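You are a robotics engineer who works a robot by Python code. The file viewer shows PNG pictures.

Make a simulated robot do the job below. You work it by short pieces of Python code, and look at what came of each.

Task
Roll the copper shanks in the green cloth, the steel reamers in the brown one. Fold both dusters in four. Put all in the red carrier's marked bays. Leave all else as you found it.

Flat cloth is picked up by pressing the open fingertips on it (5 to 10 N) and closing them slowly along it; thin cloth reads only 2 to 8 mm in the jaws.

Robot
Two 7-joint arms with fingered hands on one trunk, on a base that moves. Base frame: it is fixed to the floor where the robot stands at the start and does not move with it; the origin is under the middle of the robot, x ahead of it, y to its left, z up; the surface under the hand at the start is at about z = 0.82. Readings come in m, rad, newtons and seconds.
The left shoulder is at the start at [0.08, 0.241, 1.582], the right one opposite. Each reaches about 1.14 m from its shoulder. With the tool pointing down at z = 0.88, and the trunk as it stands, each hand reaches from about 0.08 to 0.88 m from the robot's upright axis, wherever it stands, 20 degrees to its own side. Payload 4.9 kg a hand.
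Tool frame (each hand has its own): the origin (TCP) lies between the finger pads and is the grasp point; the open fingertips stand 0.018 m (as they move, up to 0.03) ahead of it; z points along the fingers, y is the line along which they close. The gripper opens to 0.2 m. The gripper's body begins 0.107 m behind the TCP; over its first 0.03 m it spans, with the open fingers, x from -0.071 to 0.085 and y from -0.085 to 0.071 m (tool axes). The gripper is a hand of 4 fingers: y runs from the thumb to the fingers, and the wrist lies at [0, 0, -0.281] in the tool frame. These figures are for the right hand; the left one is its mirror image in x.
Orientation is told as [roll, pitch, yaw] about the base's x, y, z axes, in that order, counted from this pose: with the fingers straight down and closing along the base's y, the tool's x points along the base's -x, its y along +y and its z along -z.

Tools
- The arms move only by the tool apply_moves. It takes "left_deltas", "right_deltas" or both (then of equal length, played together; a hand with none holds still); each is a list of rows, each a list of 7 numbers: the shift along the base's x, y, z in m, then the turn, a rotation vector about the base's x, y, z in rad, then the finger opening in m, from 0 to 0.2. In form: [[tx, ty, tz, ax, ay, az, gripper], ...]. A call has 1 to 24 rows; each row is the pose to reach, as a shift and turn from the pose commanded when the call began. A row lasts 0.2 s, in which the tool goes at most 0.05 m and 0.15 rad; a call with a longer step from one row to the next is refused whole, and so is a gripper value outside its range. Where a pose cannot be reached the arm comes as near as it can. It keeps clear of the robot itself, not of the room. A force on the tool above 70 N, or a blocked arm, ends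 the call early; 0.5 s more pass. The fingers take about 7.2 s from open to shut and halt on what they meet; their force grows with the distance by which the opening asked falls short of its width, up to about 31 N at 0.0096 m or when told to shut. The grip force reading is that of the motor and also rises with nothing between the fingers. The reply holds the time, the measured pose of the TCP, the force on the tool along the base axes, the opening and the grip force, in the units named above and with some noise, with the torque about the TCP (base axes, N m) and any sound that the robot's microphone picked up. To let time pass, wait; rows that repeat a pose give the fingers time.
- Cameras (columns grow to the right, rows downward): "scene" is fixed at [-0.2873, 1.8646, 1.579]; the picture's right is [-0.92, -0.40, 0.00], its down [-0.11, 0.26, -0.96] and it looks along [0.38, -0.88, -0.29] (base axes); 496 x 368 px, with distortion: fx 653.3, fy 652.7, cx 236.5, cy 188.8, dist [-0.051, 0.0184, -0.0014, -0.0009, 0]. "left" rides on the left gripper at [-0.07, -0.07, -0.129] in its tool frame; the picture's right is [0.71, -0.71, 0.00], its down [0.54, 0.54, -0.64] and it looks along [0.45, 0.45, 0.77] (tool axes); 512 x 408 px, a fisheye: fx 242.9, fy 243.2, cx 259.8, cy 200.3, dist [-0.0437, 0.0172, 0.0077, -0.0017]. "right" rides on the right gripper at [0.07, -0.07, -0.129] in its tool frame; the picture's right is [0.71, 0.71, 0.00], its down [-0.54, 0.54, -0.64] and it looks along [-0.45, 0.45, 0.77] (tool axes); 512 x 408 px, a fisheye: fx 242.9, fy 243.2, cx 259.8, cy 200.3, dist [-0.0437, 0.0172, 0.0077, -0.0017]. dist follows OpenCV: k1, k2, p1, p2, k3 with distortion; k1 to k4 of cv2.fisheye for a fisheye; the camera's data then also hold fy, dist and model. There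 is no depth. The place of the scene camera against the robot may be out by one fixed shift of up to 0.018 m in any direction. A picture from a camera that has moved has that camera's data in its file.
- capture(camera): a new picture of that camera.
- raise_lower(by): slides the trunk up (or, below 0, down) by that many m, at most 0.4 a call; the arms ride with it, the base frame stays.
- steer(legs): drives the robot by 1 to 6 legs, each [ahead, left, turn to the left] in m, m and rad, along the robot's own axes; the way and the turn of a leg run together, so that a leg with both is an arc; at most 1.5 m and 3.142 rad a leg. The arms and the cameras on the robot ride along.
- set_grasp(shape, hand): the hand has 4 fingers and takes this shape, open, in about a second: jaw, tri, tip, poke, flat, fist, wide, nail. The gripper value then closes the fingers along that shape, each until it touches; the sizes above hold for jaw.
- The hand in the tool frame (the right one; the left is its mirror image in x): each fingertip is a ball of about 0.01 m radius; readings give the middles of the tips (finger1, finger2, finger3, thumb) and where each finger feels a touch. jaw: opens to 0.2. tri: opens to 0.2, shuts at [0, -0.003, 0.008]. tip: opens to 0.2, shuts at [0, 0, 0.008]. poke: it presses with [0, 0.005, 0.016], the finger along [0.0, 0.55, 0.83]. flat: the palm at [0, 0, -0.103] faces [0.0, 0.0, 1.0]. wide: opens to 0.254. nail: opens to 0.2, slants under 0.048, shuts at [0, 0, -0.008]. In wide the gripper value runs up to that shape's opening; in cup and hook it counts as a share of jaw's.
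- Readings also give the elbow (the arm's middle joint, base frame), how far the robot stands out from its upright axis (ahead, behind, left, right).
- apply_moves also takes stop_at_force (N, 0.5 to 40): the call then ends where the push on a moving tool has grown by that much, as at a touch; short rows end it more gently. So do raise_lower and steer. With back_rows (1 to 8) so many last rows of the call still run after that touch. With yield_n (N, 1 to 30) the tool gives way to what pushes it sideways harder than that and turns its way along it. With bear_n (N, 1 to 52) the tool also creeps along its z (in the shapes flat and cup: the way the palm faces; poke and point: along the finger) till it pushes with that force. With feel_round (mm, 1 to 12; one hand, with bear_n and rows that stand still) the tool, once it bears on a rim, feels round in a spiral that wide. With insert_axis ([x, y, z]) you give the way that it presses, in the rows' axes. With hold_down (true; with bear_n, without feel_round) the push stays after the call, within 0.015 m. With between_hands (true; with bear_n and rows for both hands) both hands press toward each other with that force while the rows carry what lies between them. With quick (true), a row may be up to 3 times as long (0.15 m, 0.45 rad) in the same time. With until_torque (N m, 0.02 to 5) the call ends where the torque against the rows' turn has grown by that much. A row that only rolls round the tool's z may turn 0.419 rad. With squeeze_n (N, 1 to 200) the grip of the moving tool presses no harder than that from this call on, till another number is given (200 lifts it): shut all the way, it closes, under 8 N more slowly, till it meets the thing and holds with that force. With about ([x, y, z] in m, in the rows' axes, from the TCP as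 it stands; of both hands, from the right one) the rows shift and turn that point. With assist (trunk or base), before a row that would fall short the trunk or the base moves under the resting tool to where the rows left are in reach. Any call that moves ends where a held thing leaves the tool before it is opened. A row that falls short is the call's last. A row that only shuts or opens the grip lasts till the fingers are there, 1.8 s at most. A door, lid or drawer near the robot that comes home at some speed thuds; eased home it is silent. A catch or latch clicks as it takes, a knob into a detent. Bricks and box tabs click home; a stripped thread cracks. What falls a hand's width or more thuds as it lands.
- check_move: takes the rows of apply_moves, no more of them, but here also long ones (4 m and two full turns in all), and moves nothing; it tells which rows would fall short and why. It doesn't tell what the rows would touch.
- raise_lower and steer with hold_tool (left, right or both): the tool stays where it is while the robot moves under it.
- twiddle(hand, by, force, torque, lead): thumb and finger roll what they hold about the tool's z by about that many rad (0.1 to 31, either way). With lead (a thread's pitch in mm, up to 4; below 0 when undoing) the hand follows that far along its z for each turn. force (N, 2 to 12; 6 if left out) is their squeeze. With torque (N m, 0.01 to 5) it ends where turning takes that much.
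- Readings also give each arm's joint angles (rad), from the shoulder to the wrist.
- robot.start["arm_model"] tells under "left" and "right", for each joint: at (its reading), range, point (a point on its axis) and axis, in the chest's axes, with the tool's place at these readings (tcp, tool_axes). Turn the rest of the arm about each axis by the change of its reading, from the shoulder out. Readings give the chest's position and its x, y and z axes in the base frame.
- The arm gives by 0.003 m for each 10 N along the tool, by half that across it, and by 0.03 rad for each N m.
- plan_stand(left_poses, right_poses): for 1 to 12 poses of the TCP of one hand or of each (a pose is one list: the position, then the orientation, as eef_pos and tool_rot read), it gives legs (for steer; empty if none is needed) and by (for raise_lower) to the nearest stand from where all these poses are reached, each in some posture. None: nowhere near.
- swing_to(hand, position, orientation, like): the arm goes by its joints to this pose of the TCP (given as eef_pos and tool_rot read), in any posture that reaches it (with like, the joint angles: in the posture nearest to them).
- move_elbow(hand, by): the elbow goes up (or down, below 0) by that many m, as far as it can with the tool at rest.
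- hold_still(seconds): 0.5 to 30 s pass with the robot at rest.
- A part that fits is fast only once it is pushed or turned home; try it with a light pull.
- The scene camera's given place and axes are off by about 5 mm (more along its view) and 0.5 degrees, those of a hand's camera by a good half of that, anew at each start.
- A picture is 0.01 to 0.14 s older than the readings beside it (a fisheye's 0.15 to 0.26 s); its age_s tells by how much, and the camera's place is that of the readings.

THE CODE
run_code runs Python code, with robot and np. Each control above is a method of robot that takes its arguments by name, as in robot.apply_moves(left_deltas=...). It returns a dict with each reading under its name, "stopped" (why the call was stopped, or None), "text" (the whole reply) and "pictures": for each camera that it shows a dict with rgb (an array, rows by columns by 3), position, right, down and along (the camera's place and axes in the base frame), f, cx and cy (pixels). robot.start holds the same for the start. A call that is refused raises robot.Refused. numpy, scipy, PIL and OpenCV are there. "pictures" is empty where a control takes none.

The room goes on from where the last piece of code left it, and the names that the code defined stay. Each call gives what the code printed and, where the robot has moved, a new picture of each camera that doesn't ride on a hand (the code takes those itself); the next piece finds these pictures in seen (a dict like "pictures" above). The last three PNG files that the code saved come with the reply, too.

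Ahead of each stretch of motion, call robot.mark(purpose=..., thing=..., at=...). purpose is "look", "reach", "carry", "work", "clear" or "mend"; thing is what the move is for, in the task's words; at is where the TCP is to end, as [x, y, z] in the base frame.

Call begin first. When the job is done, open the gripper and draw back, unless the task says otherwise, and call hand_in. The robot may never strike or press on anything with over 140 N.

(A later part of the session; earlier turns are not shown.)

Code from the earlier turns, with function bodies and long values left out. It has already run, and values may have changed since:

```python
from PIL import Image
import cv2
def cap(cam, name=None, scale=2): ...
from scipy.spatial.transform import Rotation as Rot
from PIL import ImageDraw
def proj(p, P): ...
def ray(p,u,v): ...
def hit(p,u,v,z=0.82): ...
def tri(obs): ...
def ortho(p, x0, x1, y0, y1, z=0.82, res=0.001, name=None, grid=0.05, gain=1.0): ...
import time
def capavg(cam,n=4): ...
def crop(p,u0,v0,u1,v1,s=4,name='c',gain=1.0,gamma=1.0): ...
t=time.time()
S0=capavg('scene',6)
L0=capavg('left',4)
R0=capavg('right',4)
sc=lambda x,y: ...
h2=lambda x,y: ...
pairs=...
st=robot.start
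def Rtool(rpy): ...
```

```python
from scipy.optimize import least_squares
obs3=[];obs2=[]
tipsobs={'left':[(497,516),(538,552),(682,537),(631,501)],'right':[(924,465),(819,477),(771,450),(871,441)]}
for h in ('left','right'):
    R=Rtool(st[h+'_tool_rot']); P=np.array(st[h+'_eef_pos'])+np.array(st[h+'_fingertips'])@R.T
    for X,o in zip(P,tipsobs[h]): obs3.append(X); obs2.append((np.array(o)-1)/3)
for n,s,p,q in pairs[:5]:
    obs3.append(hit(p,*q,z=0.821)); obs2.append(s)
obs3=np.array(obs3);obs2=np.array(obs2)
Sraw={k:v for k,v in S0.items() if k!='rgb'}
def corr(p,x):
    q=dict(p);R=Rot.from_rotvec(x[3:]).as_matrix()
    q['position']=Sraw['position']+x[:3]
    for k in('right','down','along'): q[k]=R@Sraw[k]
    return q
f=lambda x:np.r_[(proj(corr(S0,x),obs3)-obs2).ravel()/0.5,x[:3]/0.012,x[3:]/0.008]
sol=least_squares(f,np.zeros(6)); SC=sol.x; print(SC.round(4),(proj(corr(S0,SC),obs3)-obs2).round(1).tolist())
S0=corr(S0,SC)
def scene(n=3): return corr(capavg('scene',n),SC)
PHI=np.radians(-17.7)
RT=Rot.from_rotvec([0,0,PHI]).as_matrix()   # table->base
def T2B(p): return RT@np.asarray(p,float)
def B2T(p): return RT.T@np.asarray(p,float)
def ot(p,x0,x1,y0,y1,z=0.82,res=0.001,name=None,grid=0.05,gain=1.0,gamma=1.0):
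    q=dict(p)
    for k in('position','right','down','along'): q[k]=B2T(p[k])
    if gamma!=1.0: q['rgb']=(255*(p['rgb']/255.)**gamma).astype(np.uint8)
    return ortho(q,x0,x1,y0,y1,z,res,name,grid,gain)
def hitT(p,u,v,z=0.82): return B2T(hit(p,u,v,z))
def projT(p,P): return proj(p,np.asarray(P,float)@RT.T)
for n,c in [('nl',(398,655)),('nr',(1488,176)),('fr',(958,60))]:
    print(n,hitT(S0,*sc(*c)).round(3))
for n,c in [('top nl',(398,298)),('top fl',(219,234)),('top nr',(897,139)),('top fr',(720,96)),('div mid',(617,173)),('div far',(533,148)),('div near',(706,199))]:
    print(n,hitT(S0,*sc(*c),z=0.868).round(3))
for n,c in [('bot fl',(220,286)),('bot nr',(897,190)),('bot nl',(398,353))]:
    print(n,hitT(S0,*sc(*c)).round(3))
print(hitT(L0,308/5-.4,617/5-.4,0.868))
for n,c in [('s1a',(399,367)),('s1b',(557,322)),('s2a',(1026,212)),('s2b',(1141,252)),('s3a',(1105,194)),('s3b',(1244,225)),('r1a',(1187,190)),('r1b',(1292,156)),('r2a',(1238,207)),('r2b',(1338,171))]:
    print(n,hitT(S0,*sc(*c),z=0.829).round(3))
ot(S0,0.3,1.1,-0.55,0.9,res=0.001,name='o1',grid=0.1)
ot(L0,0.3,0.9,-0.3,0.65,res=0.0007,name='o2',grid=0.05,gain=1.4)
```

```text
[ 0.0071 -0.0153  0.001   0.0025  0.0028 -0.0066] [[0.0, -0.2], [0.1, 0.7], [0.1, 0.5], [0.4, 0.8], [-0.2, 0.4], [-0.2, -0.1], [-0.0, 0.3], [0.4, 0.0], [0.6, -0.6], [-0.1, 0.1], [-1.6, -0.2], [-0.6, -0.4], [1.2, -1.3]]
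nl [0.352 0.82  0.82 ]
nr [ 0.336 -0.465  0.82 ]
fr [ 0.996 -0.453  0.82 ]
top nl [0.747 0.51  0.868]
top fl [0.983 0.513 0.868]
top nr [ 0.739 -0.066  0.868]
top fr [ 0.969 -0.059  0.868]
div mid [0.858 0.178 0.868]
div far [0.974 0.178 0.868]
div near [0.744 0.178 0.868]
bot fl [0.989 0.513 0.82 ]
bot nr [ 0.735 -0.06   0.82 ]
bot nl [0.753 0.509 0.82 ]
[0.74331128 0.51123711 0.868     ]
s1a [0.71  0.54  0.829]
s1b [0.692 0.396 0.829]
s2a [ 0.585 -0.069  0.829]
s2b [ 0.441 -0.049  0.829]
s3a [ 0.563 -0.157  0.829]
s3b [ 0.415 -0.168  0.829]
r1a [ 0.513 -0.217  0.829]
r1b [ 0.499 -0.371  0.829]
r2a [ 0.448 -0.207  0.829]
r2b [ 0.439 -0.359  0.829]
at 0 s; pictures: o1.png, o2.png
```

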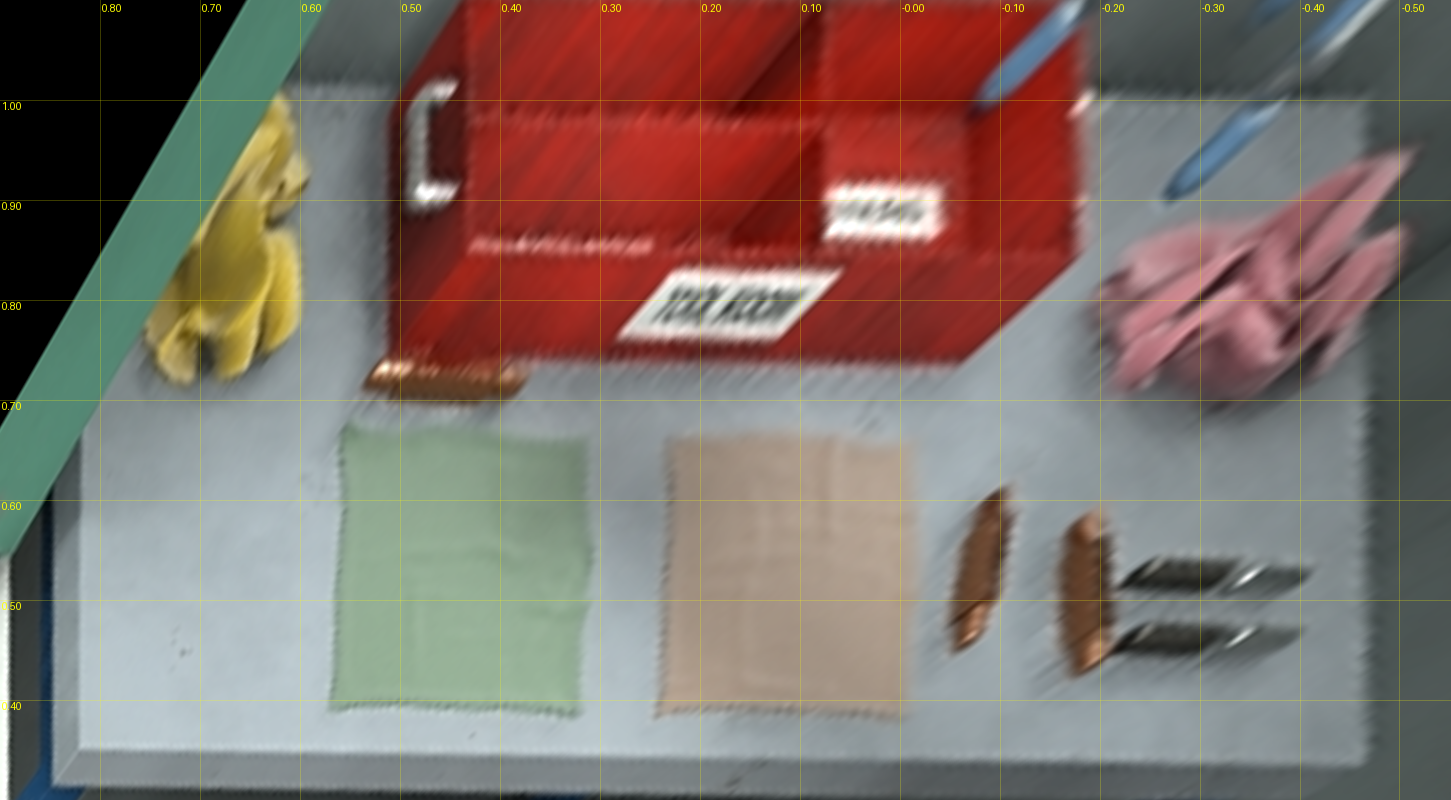

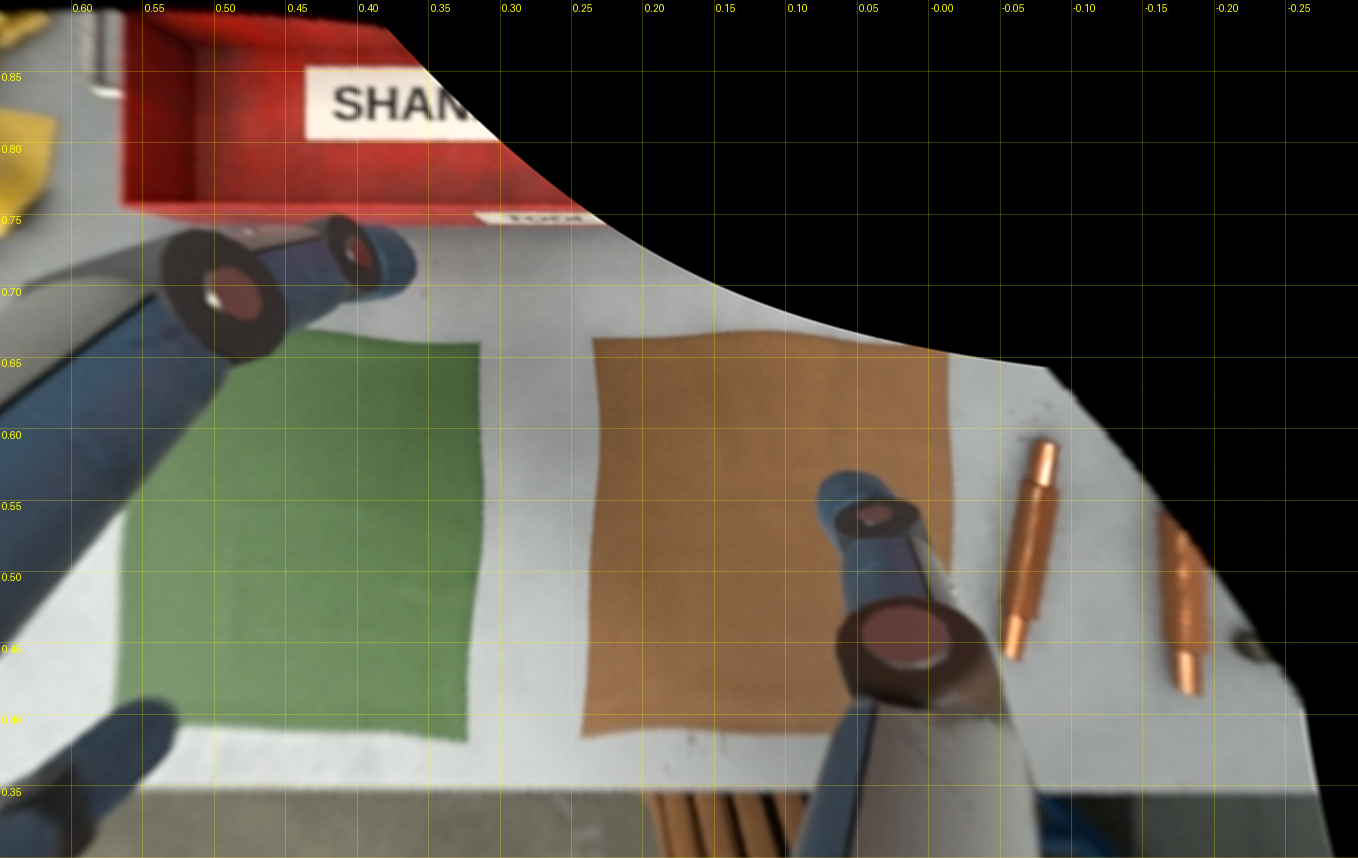

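```python
LAST=dict(robot.start)
def show(r,hands=('left','right')):
    print('t',r['clock'],'stopped:',r['stopped'])
    for h in hands:
        print(h,'T',B2T(r[h+'_eef_pos']).round(4),'rpy',np.round(np.degrees(r[h+'_tool_rot'])-[0,0,np.degrees(PHI)],1),'F',B2T(r[h+'_wrist_force']).round(1),'gap',r[h+'_finger_gap'],'gf',r[h+'_grip_force'],'elb',B2T(r[h+'_elbow']).round(2),'q',np.round(r[h+'_joint angles'],2).tolist())
robot.mark(purpose='reach',thing='copper shanks',at=T2B([0.69,0.30,1.024]).tolist())
r=robot.steer(legs=[[0.098,0.239,float(PHI)+0.003]]); LAST=r
print(r['text']); show(r)
L1=capavg('left',2); R1=capavg('right',2)
ot(L1,0.3,1.05,0.0,0.9,res=0.0008,name='o1',gain=1.4)
ot(R1,0.3,1.0,-0.5,0.2,res=0.0007,name='o2',gain=1.3)
```

```text
clock: 2.4
left_eef_pos: [0.7479, 0.076, 1.024]
left_tool_rot: [0.002, 0.003, -0.309]
left_wrist_force: [-0.2, 0.9, -0.8]
left_ft_torque: [-0.28, -0.03, 0.01]
left_finger_gap: 0.1998
left_grip_force: 0.1
left_shape: jaw
left_fingertips: [[-0.1097, -0.0004, 0.0069], [-0.0007, 0.11, 0.0083], [0.1101, -0.0006, 0.0082], [0.0006, -0.1102, 0.0086]]
left_joint angles: [-1.234, 0.812, 1.471, 1.672, -0.817, -1.712, 1.229]
left_elbow: [0.331, 0.096, 1.277]
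right_eef_pos: [0.4895, -0.5142, 0.9634]
right_tool_rot: [0.0, 0.002, -0.309]
right_wrist_force: [-1.4, -0.7, 1.1]
right_ft_torque: [0.2, -0.3, -0.01]
right_finger_gap: 0.1998
right_grip_force: 0.2
right_shape: jaw
right_fingertips: [[0.1089, 0.0, 0.0077], [0.0003, 0.1092, 0.008], [-0.1088, -0.0001, 0.008], [0.0001, -0.1099, 0.0074]]
right_joint angles: [1.436, 0.606, -1.25, 1.531, 0.576, -1.716, -1.726]
right_elbow: [0.127, -0.305, 1.221]
trunk travel left (down, up): [-0.599, 0.241]
robot x, y, heading: [0.1303, 0.2178, -0.307]
stands out: [0.75, 0.3, 0.34, 0.71]
chest position: [0.1361, 0.2118, 1.5814]
chest axes: [[0.9524, -0.3047, -0.0037], [0.3047, 0.9524, 0.0019], [0.003, -0.003, 1.0]]
t 2.4 stopped: None
left T [0.6894 0.2998 1.024 ] rpy [ 0.1  0.2 -0. ] F [-0.5  0.8 -0.8] gap 0.1998 gf 0.1 elb [0.29 0.19 1.28] q [-1.23, 0.81, 1.47, 1.67, -0.82, -1.71, 1.23]
right T [ 0.6227 -0.341   0.9634] rpy [ 0.   0.1 -0. ] F [-1.1 -1.1  1.1] gap 0.1998 gf 0.2 elb [ 0.21 -0.25  1.22] q [1.44, 0.61, -1.25, 1.53, 0.58, -1.72, -1.73]
at 2 s; pictures: scene, o1.png, o2.png
```

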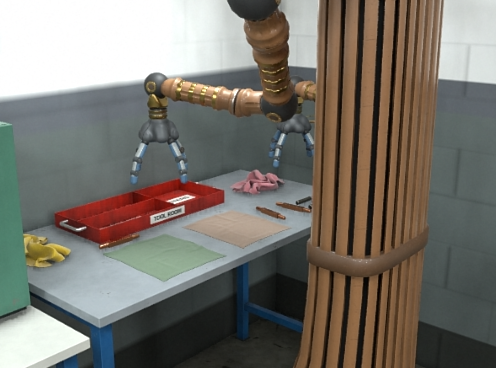

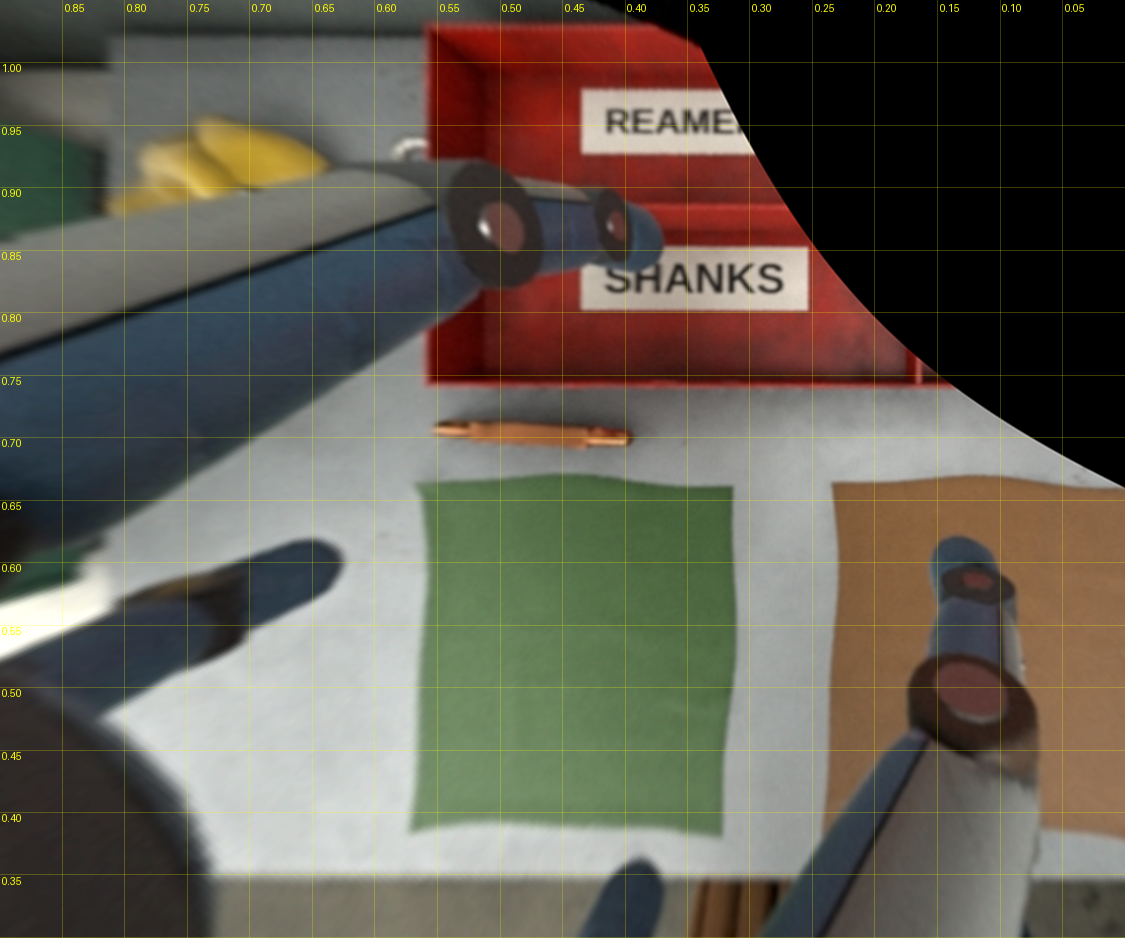

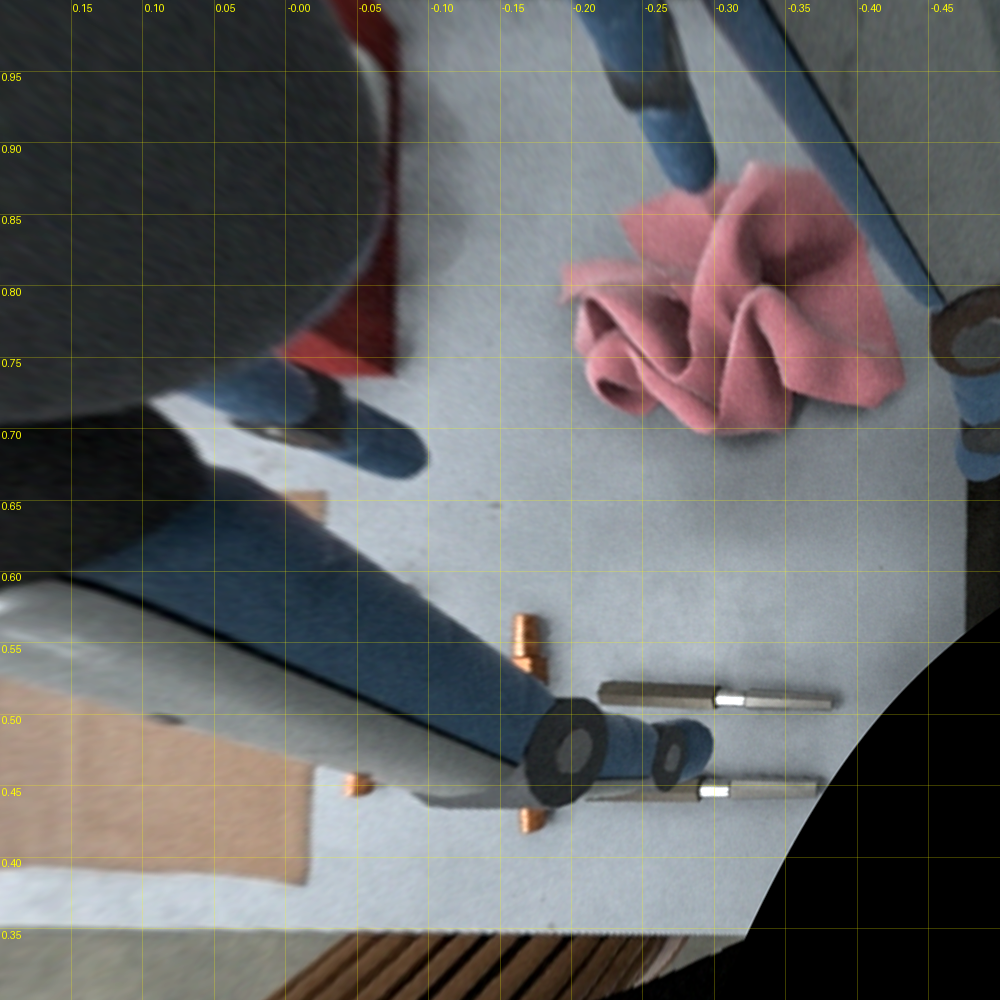

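```python
def hcat(ims,name):
    H=max(i.height for i in ims); W=sum(i.width+6 for i in ims)
    I=Image.new('RGB',(W,H)); x=0
    for i in ims: I.paste(i,(x,0)); x+=i.width+6
    I.save(name+'.png'); return I
def vcat(ims,name):
    W=max(i.width for i in ims); H=sum(i.height+6 for i in ims)
    I=Image.new('RGB',(W,H)); y=0
    for i in ims: I.paste(i,(0,y)); y+=i.height+6
    I.save(name+'.png'); return I
a=ot(L1,0.67,0.76,0.37,0.57,z=0.829,res=0.00025,grid=0.02,gain=1.4)
b=ot(R1,0.42,0.54,-0.39,-0.19,z=0.828,res=0.00025,grid=0.02,gain=1.4)
c=ot(L0,0.40,0.61,-0.21,-0.02,z=0.829,res=0.00025,grid=0.02,gain=1.3)
hcat([vcat([a,b],'t'),c],'o1')
import os; os.remove('t.png')
```

```text
at 2 s; pictures: o1.png
```

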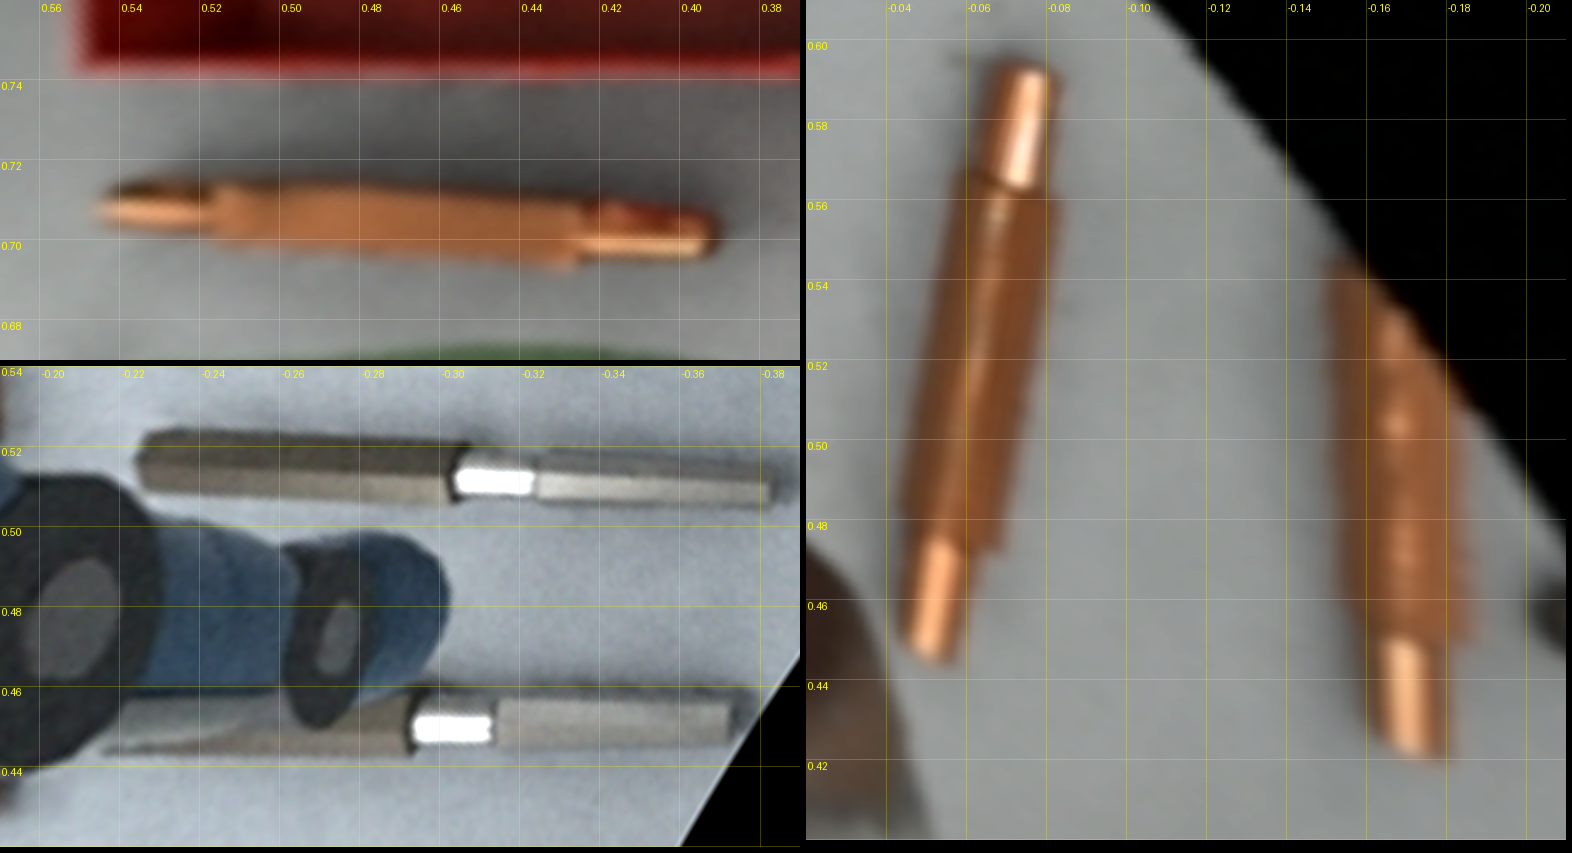

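```python
RZ=Rot.from_rotvec([0,0,PHI]); R0M=np.diag([-1,1,-1.])
def Q(yaw=0,pitch=0,roll=0):
    # table frame; yaw first, then tilt: pitch>0 leans the wrist forward (+u), roll>0 leans the wrist to the right (-v)
    return Rot.from_rotvec(np.radians([roll,pitch,0]))*Rot.from_rotvec([0,0,np.radians(yaw)])
def meas(h,r=None):
    r=r or LAST
    return [B2T(r[h+'_eef_pos']), RZ.inv()*Rot.from_euler('xyz',r[h+'_tool_rot'])]
CMD={h:meas(h)+[0.2] for h in('left','right')}
def tips(h,r=None):
    r=r or LAST; p,q=meas(h,r)
    return p+np.array(r[h+'_fingertips'])@(q.as_matrix()@R0M).T
def W(p=None,q=None,g=None,v=0.04,n=None,a=0.13): return dict(p=p,q=q,g=g,v=v,n=n,a=a)
def path(h,wps,smooth=True):
    p,q,g=CMD[h]; P=[p];Qs=[q];G=[g]
    for w in wps:
        p1=p if w['p'] is None else np.array(w['p'],float); q1=q if w['q'] is None else w['q']; g1=g if w['g'] is None else w['g']
        rv=(q1*q.inv()).as_rotvec()
        n=int(np.ceil(max(np.linalg.norm(p1-p)/w['v'],np.linalg.norm(rv)/w['a'],w['n'] or 1)-1e-6))
        for i in range(1,n+1):
            t=i/n; P.append(p+(p1-p)*t); Qs.append(Rot.from_rotvec(rv*t)*q); G.append(g+(g1-g)*t)
        p,q,g=p1,q1,g1
    if smooth and len(P)>3:
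        P2=list(P);Q2=list(Qs)
        for i in range(1,len(P)-1):
            P2[i]=0.25*P[i-1]+0.5*P[i]+0.25*P[i+1]
            Q2[i]=Rot.from_rotvec(0.25*((Qs[i-1]*Qs[i].inv()).as_rotvec()+(Qs[i+1]*Qs[i].inv()).as_rotvec()))*Qs[i]
        P,Qs=P2,Q2
    return [[P[i],Qs[i],G[i]] for i in range(1,len(P))]
def rows(h,seq,base=None):
    p0,q0,_=base or CMD[h]
    return [list(map(float,np.r_[T2B(p-p0),T2B((q*q0.inv()).as_rotvec()),min(max(g,0),0.254)])) for p,q,g in seq]
def play(seqs,quiet=False,**kw):
    global LAST
    n=max(len(s) for s in seqs.values())
    seqs={h:s+[s[-1]]*(n-len(s)) for h,s in seqs.items()}
    k=int(np.ceil(n/24)); cuts=[round(n*i/k) for i in range(k+1)]
    for a,b in zip(cuts,cuts[1:]):
        r=robot.apply_moves(**{h+'_deltas':rows(h,s[a:b]) for h,s in seqs.items()},**kw); LAST=r
        for h,s in seqs.items():
            CMD[h]=list(s[b-1])
            m=meas(h)
            if r['stopped'] or 'bear_n' in kw or 'yield_n' in kw: CMD[h]=m+[s[b-1][2]]
            elif np.linalg.norm(m[0]-CMD[h][0])>0.004: print('!! off',h,(m[0]-CMD[h][0]).round(4))
        extra=[l for l in r['text'].split('\n') if not l.startswith(('clock','left_','right_','trunk travel','robot x','stands out','chest'))]
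        if extra: print(extra)
        if r['stopped']: break
    if not quiet: show(r,list(seqs))
    return r
def go(L=None,R=None,smooth=True,**kw):
    return play({h:path(h,w,smooth) for h,w in(('left',L),('right',R)) if w},**kw)
def chk(L=None,R=None):
    d={}
    for h,w in(('left',L),('right',R)):
        if w:
            p,q,g=CMD[h]; seq=[]
            for x in w:
                p=p if x['p'] is None else np.array(x['p'],float); q=q if x['q'] is None else x['q']; g=g if x['g'] is None else x['g']; seq.append([p,q,g])
            d[h]=seq
    n=max(len(s) for s in d.values())
    r=robot.check_move(**{h+'_deltas':rows(h,s+[s[-1]]*(n-len(s))) for h,s in d.items()})
    print(r['text'])
def mark(purpose,thing,at): robot.mark(purpose=purpose,thing=thing,at=T2B(at).tolist())
Lw=[W([0.688,0.4695,0.905],Q(-47),0.09,n=18)]
Rw=[W([0.518,-0.063,0.905],Q(-55),0.09,n=18)]
chk(Lw,Rw)
chk(R=Rw+[W([0.518,-0.063,0.845]),W([0.518,-0.063,0.9]),W([0.5,0.446,0.9],Q(45)),W([0.5,0.446,0.84])])
```

```text
every row is in reach
left fingertips at the last pose, as now bent (base frame): [[0.844, 0.14, 0.898], [0.897, 0.286, 0.898], [0.75, 0.338, 0.898], [0.698, 0.192, 0.898]]
right fingertips at the last pose, as now bent (base frame): [[0.441, -0.112, 0.898], [0.577, -0.184, 0.898], [0.506, -0.321, 0.898], [0.368, -0.249, 0.898]]
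every row is in reach
right fingertips at the last pose, as now bent (base frame): [[0.514, 0.224, 0.833], [0.561, 0.371, 0.833], [0.708, 0.324, 0.833], [0.661, 0.176, 0.833]]
at 2 s; pictures: scene
```

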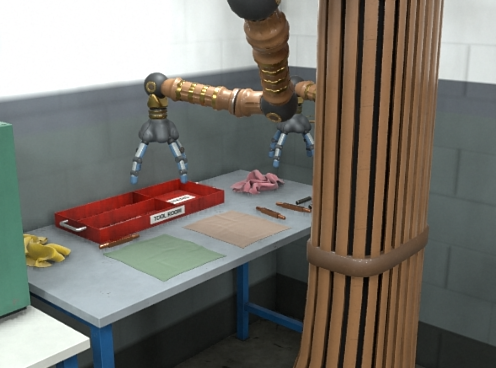

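```python
mark('reach','copper shanks',[0.688,0.4695,0.905])
t=time.time()
r=go(Lw,Rw); print(time.time()-t)
print(r['left_fingertips'],r['right_fingertips'])
L2=capavg('left',2); R2=capavg('right',2); S2=scene(3)
hcat([crop(L2,0,0,512,408,2,'t',1.4).crop((112,0,912,700)),crop(R2,0,0,512,408,2,'t',1.4).crop((112,0,912,700))],'o1')
a=ot(L2,0.66,0.76,0.37,0.57,z=0.829,res=0.00025,grid=0.02,gain=1.4)
c=ot(R2,0.40,0.61,-0.21,-0.02,z=0.829,res=0.00025,grid=0.02,gain=1.3)
b=crop(S2,90,170,190,255,5,'t')
hcat([vcat([a,b],'t'),c],'o2'); os.remove('t.png')
```

```text
["left joints allow a turn about the tool's z of: [3.665, -3.142]", "right joints allow a turn about the tool's z of: [0.873, -2.094]"]
t 7.1 stopped: None
left T [0.6866 0.4703 0.9059] rpy [ -0.2   0.  -47. ] F [-0.7  0.7  0. ] gap 0.089 gf 0.0 elb [0.3  0.33 1.19] q [-0.98, 0.5, 1.38, 1.56, -0.49, -1.65, 0.35]
right T [ 0.5168 -0.0621  0.9061] rpy [ -0.2   0.  -55.1] F [-0.1  0.7 -0.7] gap 0.0902 gf 0.0 elb [0.16 0.15 1.16] q [1.46, -0.37, -0.98, 1.96, -0.31, -1.74, -1.18]
1.6826040744781494
[[-0.0545, 0.0004, 0.008], [0.0001, 0.0536, 0.0081], [0.0549, 0.001, 0.0084], [0.0005, -0.0545, 0.008]] [[0.0548, 0.0, 0.0077], [-0.0001, 0.0546, 0.0088], [-0.0545, 0.0002, 0.0079], [-0.0005, -0.0544, 0.0072]]
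at 7 s; pictures: scene, o1.png, o2.png
```

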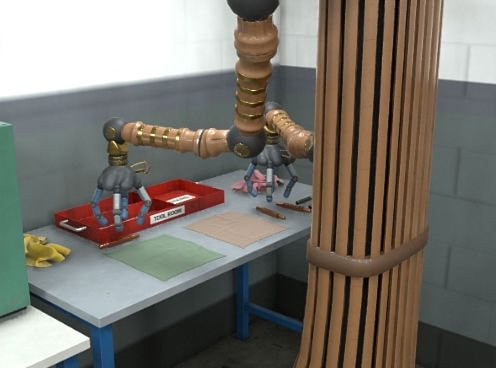

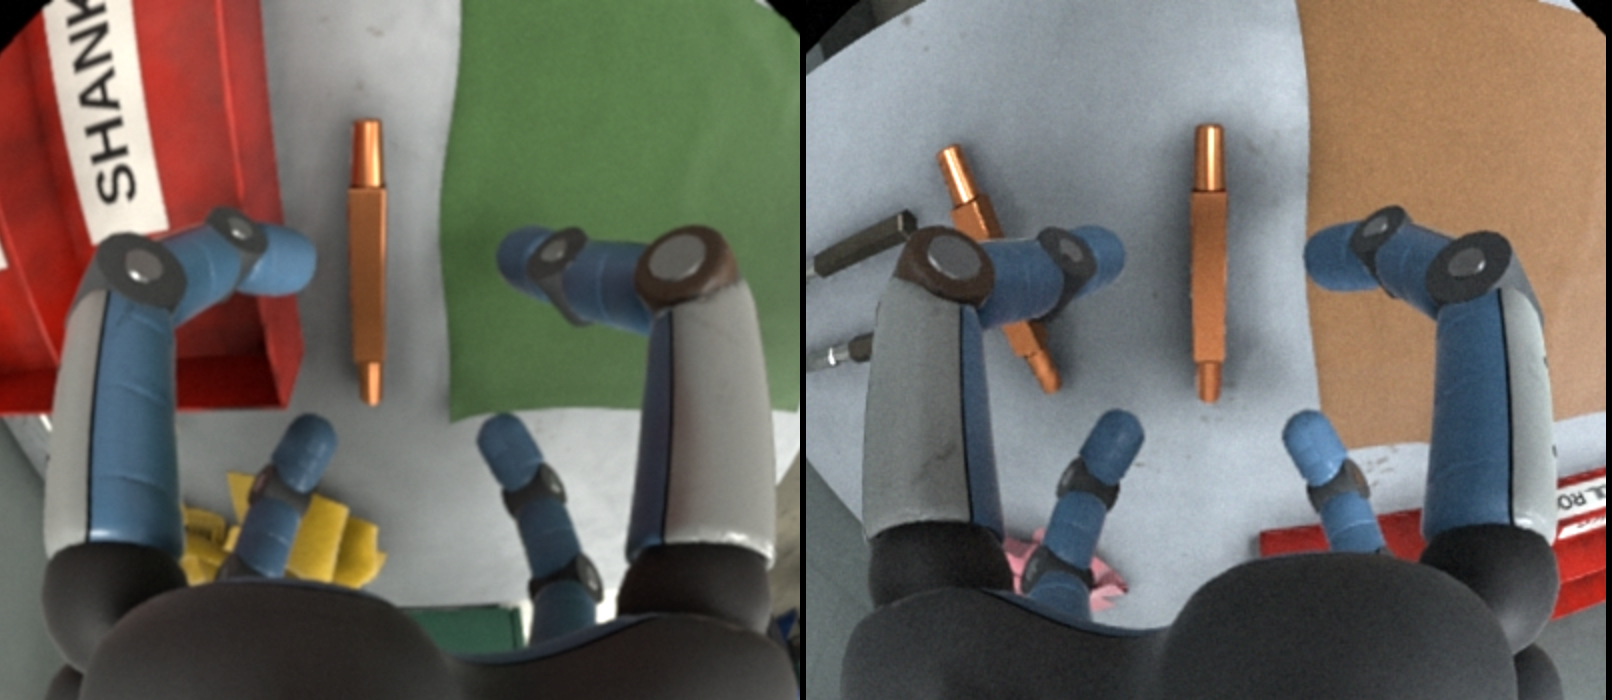

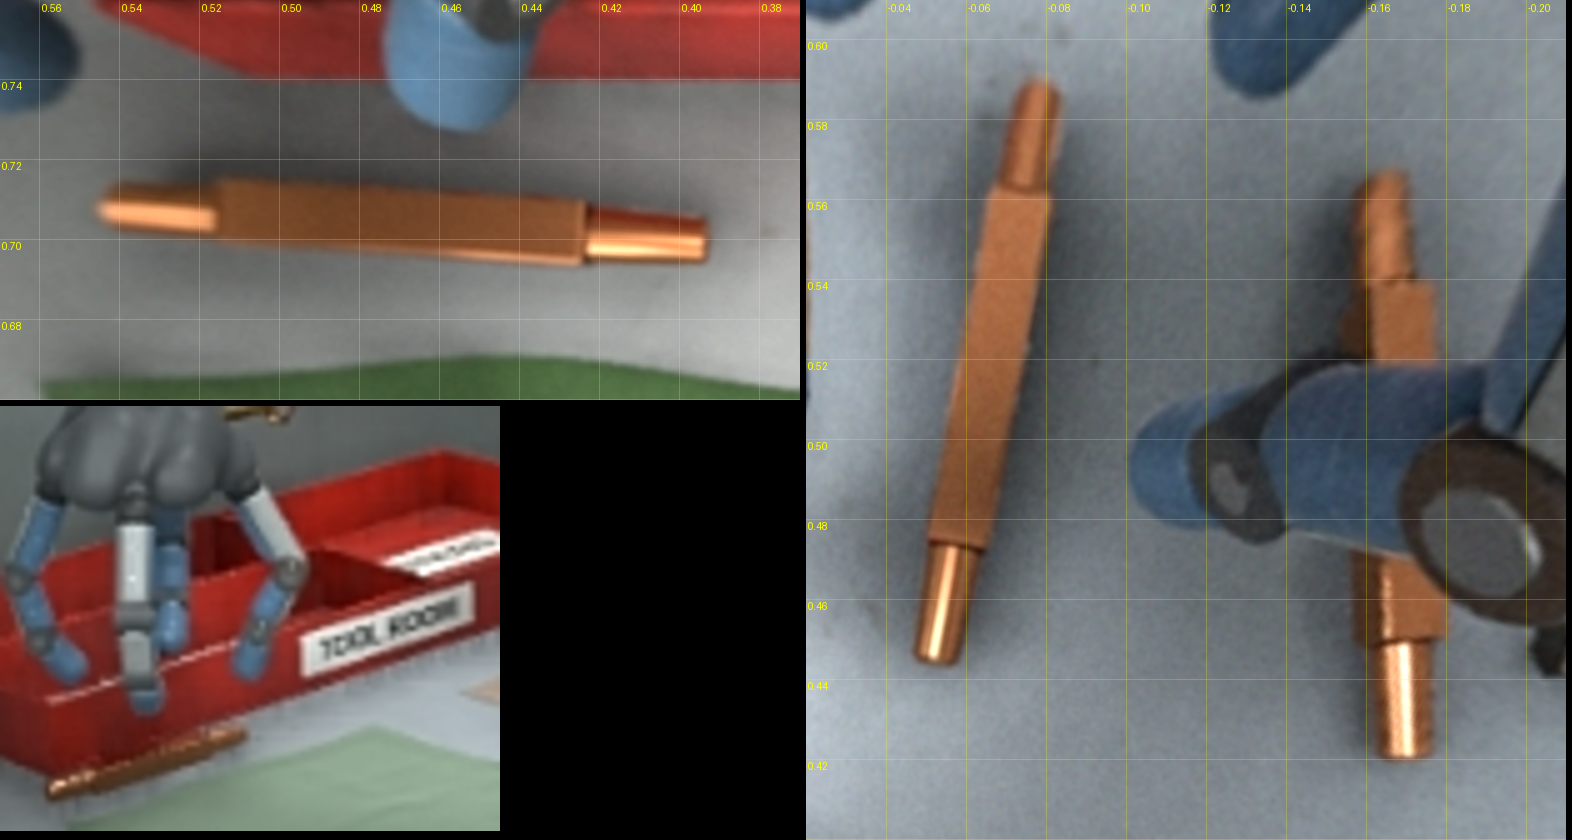

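```python
def sync(*hs):
    for h in hs or ('left','right'): CMD[h]=meas(h)+[CMD[h][2]]
sync()
mark('reach','copper shanks',[0.517,-0.0655,0.84])
r=go(L=[W([0.668,0.469,0.895],Q(-48.1),0.13,n=8)],R=[W([0.517,-0.0655,0.85],Q(-55.1),0.05,n=8)])
r=go(R=[W([0.517,-0.0655,0.832],v=0.003)],stop_at_force=5,smooth=False)
print(tips('right').round(4)); print(r['text'])
```

```text
["left joints allow a turn about the tool's z of: [3.665, -3.316]", "right joints allow a turn about the tool's z of: [0.873, -2.094]"]
t 9.2 stopped: None
left T [0.668  0.4691 0.8953] rpy [ -0.1   0.1 -47.9] F [ 0.6 -0.  -0.3] gap 0.129 gf 0.1 elb [0.27 0.33 1.18] q [-1.06, 0.46, 1.43, 1.58, -0.46, -1.65, 0.34]
right T [ 0.5165 -0.0656  0.8499] rpy [ -0.2   0.1 -55.1] F [ 0.6 -0.1  2.1] gap 0.0505 gf 0.0 elb [0.16 0.15 1.15] q [1.46, -0.37, -0.94, 1.83, -0.3, -1.61, -1.17]
["right joints allow a turn about the tool's z of: [0.873, -2.094]", "stopped in row 5 (right hand): the force on the tool changed by as much as was asked; the commanded pose now lies on the row's line, as far along as the tool got"]
t 10.7 stopped: stopped in row 5 (right hand): the force on the tool changed by as much as was asked; the commanded pose now lies on the row's line, as far along as the tool got
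right T [ 0.5169 -0.0663  0.8396] rpy [ -0.2   0.  -55.1] F [-2.   0.4  1.3] gap 0.0496 gf 0.0 elb [0.16 0.14 1.15] q [1.45, -0.36, -0.94, 1.81, -0.29, -1.59, -1.16]
[[ 0.4977 -0.0379  0.8311]
 [ 0.5456 -0.0465  0.831 ]
 [ 0.5354 -0.0941  0.8318]
 [ 0.4889 -0.0849  0.8323]]
clock: 10.7
left_eef_pos: [0.7792, 0.2434, 0.8953]
left_tool_rot: [-0.003, 0.002, -1.145]
left_wrist_force: [0.1, 0.0, -1.2]
left_ft_torque: [0.04, -0.02, 0.1]
left_finger_gap: 0.129
left_grip_force: 0.1
left_shape: jaw
left_fingertips: [[-0.0745, -0.0004, 0.0078], [-0.0006, 0.0752, 0.0084], [0.0738, 0.0002, 0.0083], [-0.001, -0.0734, 0.0086]]
left_joint angles: [-1.058, 0.463, 1.428, 1.585, -0.459, -1.648, 0.344]
left_elbow: [0.362, 0.229, 1.184]
right_eef_pos: [0.4723, -0.2203, 0.8396]
right_tool_rot: [-0.004, 0.0, -1.271]
right_wrist_force: [-1.8, 1.0, 1.3]
right_ft_torque: [-0.07, -0.24, 0.02]
right_finger_gap: 0.0496
right_grip_force: 0.0
right_shape: jaw
right_fingertips: [[0.0343, 0.0005, 0.0085], [-0.0002, 0.0349, 0.0085], [-0.0334, -0.0007, 0.0078], [0.0008, -0.0336, 0.0074]]
right_touch: [-, -, [-0.0329, 0.0045, 0.0191], -]
right_joint angles: [1.454, -0.36, -0.937, 1.81, -0.288, -1.588, -1.164]
right_elbow: [0.193, 0.088, 1.154]
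right joints allow a turn about the tool's z of: [0.873, -2.094]
trunk travel left (down, up): [-0.599, 0.241]
robot x, y, heading: [0.1302, 0.2176, -0.309]
stands out: [0.7, 0.3, 0.35, 0.39]
chest position: [0.1358, 0.2144, 1.5811]
chest axes: [[0.9524, -0.305, -0.0031], [0.305, 0.9524, 0.0003], [0.0029, -0.0012, 1.0]]
stopped in row 5 (right hand): the force on the tool changed by as much as was asked; the commanded pose now lies on the row's line, as far along as the tool got
at 11 s; pictures: scene
```

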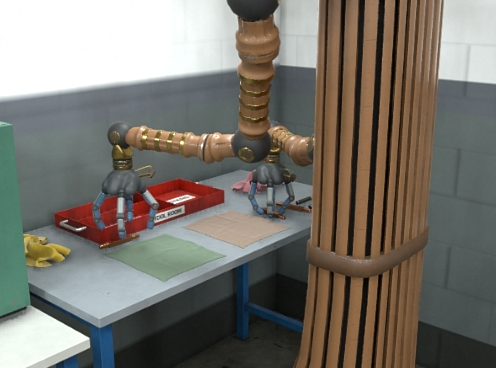

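```python
ZT=0.8395
mark('reach','copper shanks',[0.668,0.469,0.8425])
r=go(L=[W([0.668,0.469,0.85],Q(-48.1,1.2),v=0.015),W([0.668,0.469,0.8425],v=0.004)],R=[W([0.517,-0.0658,0.8405])],stop_at_force=8)
print(tips('left').round(4))
if not r['stopped']:
    r=go(L=[W([0.678,0.469,0.8425],Q(-48.1,1.2),0.07,n=12),W([0.689,0.469,0.841],Q(-48.1),0.025,n=9),W(g=0.015,n=3)],R=[W(g=0.0,n=10)],squeeze_n=15)
    print(r['text'])
L3=capavg('left',1); R3=capavg('right',1)
def both(a,b,name='o1',g=1.4): return hcat([crop(a,56,0,456,330,2,name,g),crop(b,56,0,456,330,2,name,g)],name)
both(L3,R3)
```

```text
["left joints allow a turn about the tool's z of: [3.665, -3.142]", "right joints allow a turn about the tool's z of: [0.873, -2.094]"]
t 13.4 stopped: None
left T [0.6682 0.4688 0.8432] rpy [ -0.8   0.9 -47.9] F [ 1.4  2.  -0.4] gap 0.1293 gf 0.1 elb [0.28 0.34 1.18] q [-1.01, 0.45, 1.41, 1.45, -0.45, -1.54, 0.37]
right T [ 0.5169 -0.0644  0.8402] rpy [ -0.2   0.  -55.1] F [-1.6  0.3  0.1] gap 0.0496 gf 0.0 elb [0.16 0.14 1.15] q [1.45, -0.36, -0.94, 1.81, -0.29, -1.59, -1.16]
[[0.7177 0.4133 0.8342]
 [0.7242 0.5188 0.8337]
 [0.6187 0.5238 0.8361]
 [0.6142 0.4189 0.8356]]
["left joints allow a turn about the tool's z of: [3.665, -3.142]", "right joints allow a turn about the tool's z of: [1.047, -2.094]"]
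t 21.2 stopped: None
left T [0.6891 0.4688 0.8408] rpy [ -0.4   0.4 -47.9] F [-1.3  0.2 -2. ] gap 0.029 gf 12.9 elb [0.3  0.34 1.19] q [-0.93, 0.48, 1.37, 1.39, -0.48, -1.51, 0.36]
right T [ 0.517  -0.0645  0.8396] rpy [ -0.2   0.  -55.1] F [-0.3  1.   2.2] gap 0.0365 gf 14.6 elb [0.16 0.14 1.15] q [1.45, -0.36, -0.94, 1.81, -0.29, -1.59, -1.16]
clock: 21.2
left_eef_pos: [0.799, 0.2371, 0.8408]
left_tool_rot: [-0.007, 0.007, -1.145]
left_wrist_force: [-1.2, 0.6, -2.0]
left_mean force: [-1.25, 0.65, -1.98]
left_ft_torque: [-0.25, -0.29, 0.06]
left_finger_gap: 0.029
left_grip_force: 12.9
left_shape: jaw
left_fingertips: [[-0.0201, 0.0025, 0.0067], [-0.0026, 0.02, 0.0061], [0.0189, -0.0021, 0.0058], [-0.0003, -0.0209, 0.0051]]
left_touch: [[-0.015, -0.003, 0.0062], [0.0031, 0.0151, 0.0056], [0.0141, 0.0037, 0.0049], [-0.005, -0.015, 0.0064]]
left_joint angles: [-0.934, 0.483, 1.368, 1.388, -0.476, -1.506, 0.365]
left_elbow: [0.388, 0.231, 1.189]
right_eef_pos: [0.4729, -0.2186, 0.8396]
right_tool_rot: [-0.004, 0.0, -1.271]
right_wrist_force: [0.0, 1.0, 2.2]
right_mean force: [-0.15, 1.12, 2.19]
right_ft_torque: [-0.12, 0.01, 0.03]
right_finger_gap: 0.0365
right_grip_force: 14.6
right_shape: jaw
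right_fingertips: [[0.0176, 0.0022, 0.0047], [0.0018, 0.0181, 0.0036], [-0.0189, -0.0023, 0.0034], [-0.0004, -0.0217, 0.0051]]
right_touch: [[0.0136, -0.0034, 0.0047], [-0.0026, 0.0137, 0.0045], [-0.0149, 0.0025, 0.0042], [0.0047, -0.0165, 0.0051]]
right_joint angles: [1.452, -0.363, -0.935, 1.81, -0.291, -1.587, -1.162]
right_elbow: [0.193, 0.089, 1.154]
left joints allow a turn about the tool's z of: [3.665, -3.142]
right joints allow a turn about the tool's z of: [1.047, -2.094]
trunk travel left (down, up): [-0.599, 0.241]
robot x, y, heading: [0.1302, 0.2176, -0.309]
stands out: [0.7, 0.3, 0.35, 0.38]
chest position: [0.1362, 0.2144, 1.5811]
chest axes: [[0.9524, -0.305, -0.0033], [0.305, 0.9524, 0.0003], [0.0031, -0.0013, 1.0]]
at 21 s; pictures: scene, o1.png
```

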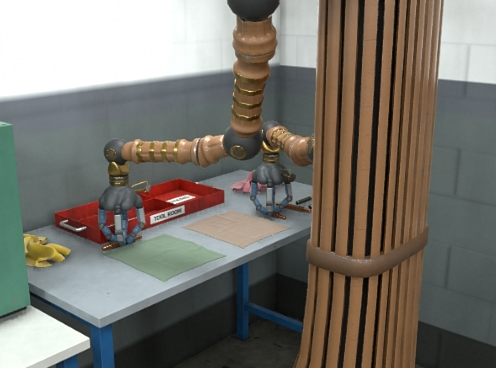

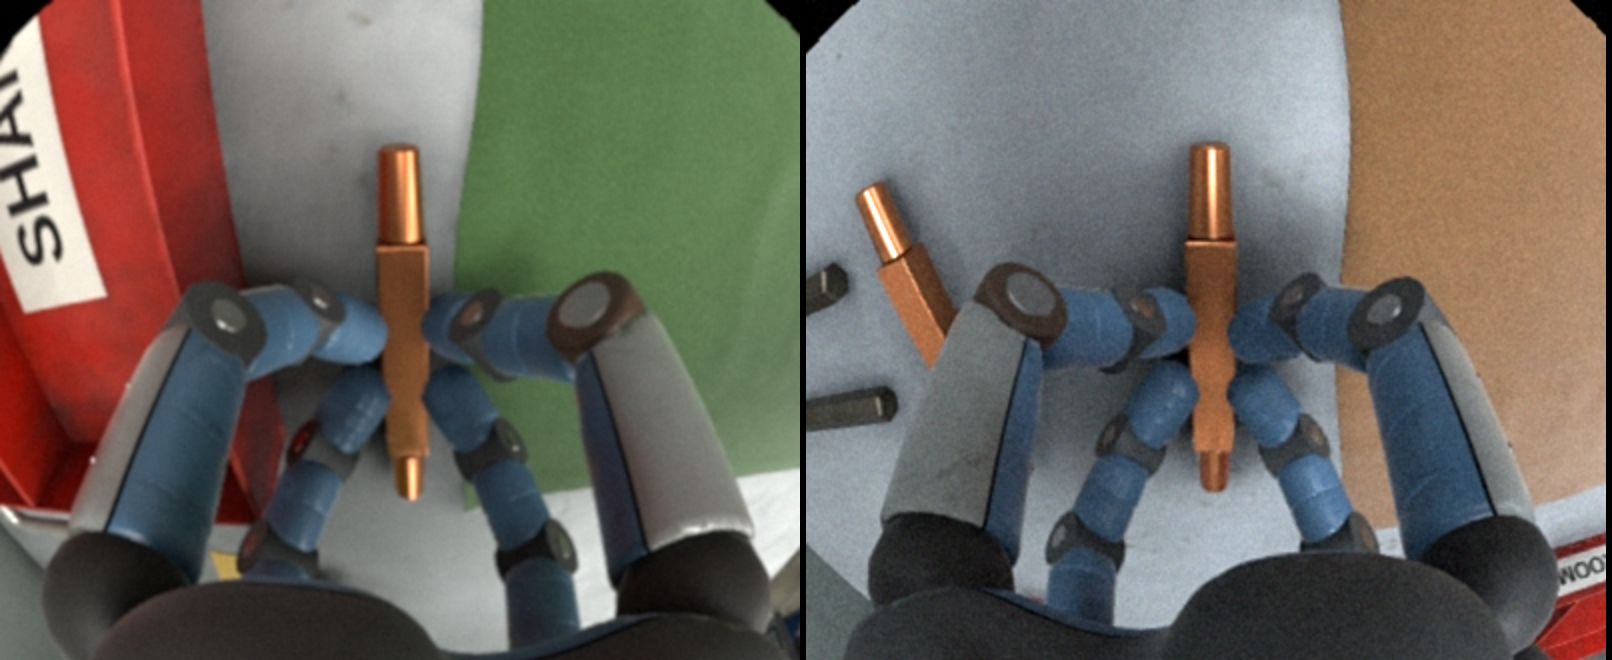

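```python
sync()
mark('carry','copper shanks',[0.468,0.4455,0.843])
r=go(L=[W([0.686,0.468,0.865],v=0.008),W([0.49,0.447,0.868],Q(-46),v=0.03),W([0.468,0.4455,0.85],v=0.012)],
     R=[W([0.517,-0.0645,0.865],v=0.008),W([0.50,0.10,0.88],Q(-5),n=9)])
print(r['left_fingertips'],r.get('left_touch'),r.get('left_mean force'))
L3=capavg('left',1); R3=capavg('right',1)
both(L3,R3)
ot(L3,0.36,0.56,0.30,0.60,z=0.838,res=0.0004,grid=0.02,gain=1.4,name='o2')
```

```text
["left joints allow a turn about the tool's z of: [4.712, -1.92]", "right joints allow a turn about the tool's z of: [5.411, -1.571]"]
t 25.9 stopped: None
left T [0.4687 0.4451 0.8501] rpy [  0.2  -0.2 -46.1] F [-0.1  1.  -2.9] gap 0.0293 gf 14.9 elb [0.1  0.64 1.16] q [-1.15, -0.43, 0.68, 1.94, 0.26, -1.59, 1.28]
right T [0.4998 0.0992 0.8806] rpy [ 0.5  0.  -5. ] F [ 1.6  0.5 -1.4] gap 0.0368 gf 15.1 elb [0.09 0.16 1.16] q [1.06, -0.43, -0.94, 1.93, -0.33, -1.66, -1.68]
[[-0.02, 0.0014, 0.0065], [-0.0021, 0.02, 0.005], [0.0187, -0.0014, 0.0055], [0.0, -0.0201, 0.006]] [[-0.0149, -0.0037, 0.0059], [0.003, 0.0151, 0.0051], [0.0138, 0.0036, 0.0046], [-0.0054, -0.0166, 0.0057]] None
at 26 s; pictures: scene, o1.png, o2.png
```

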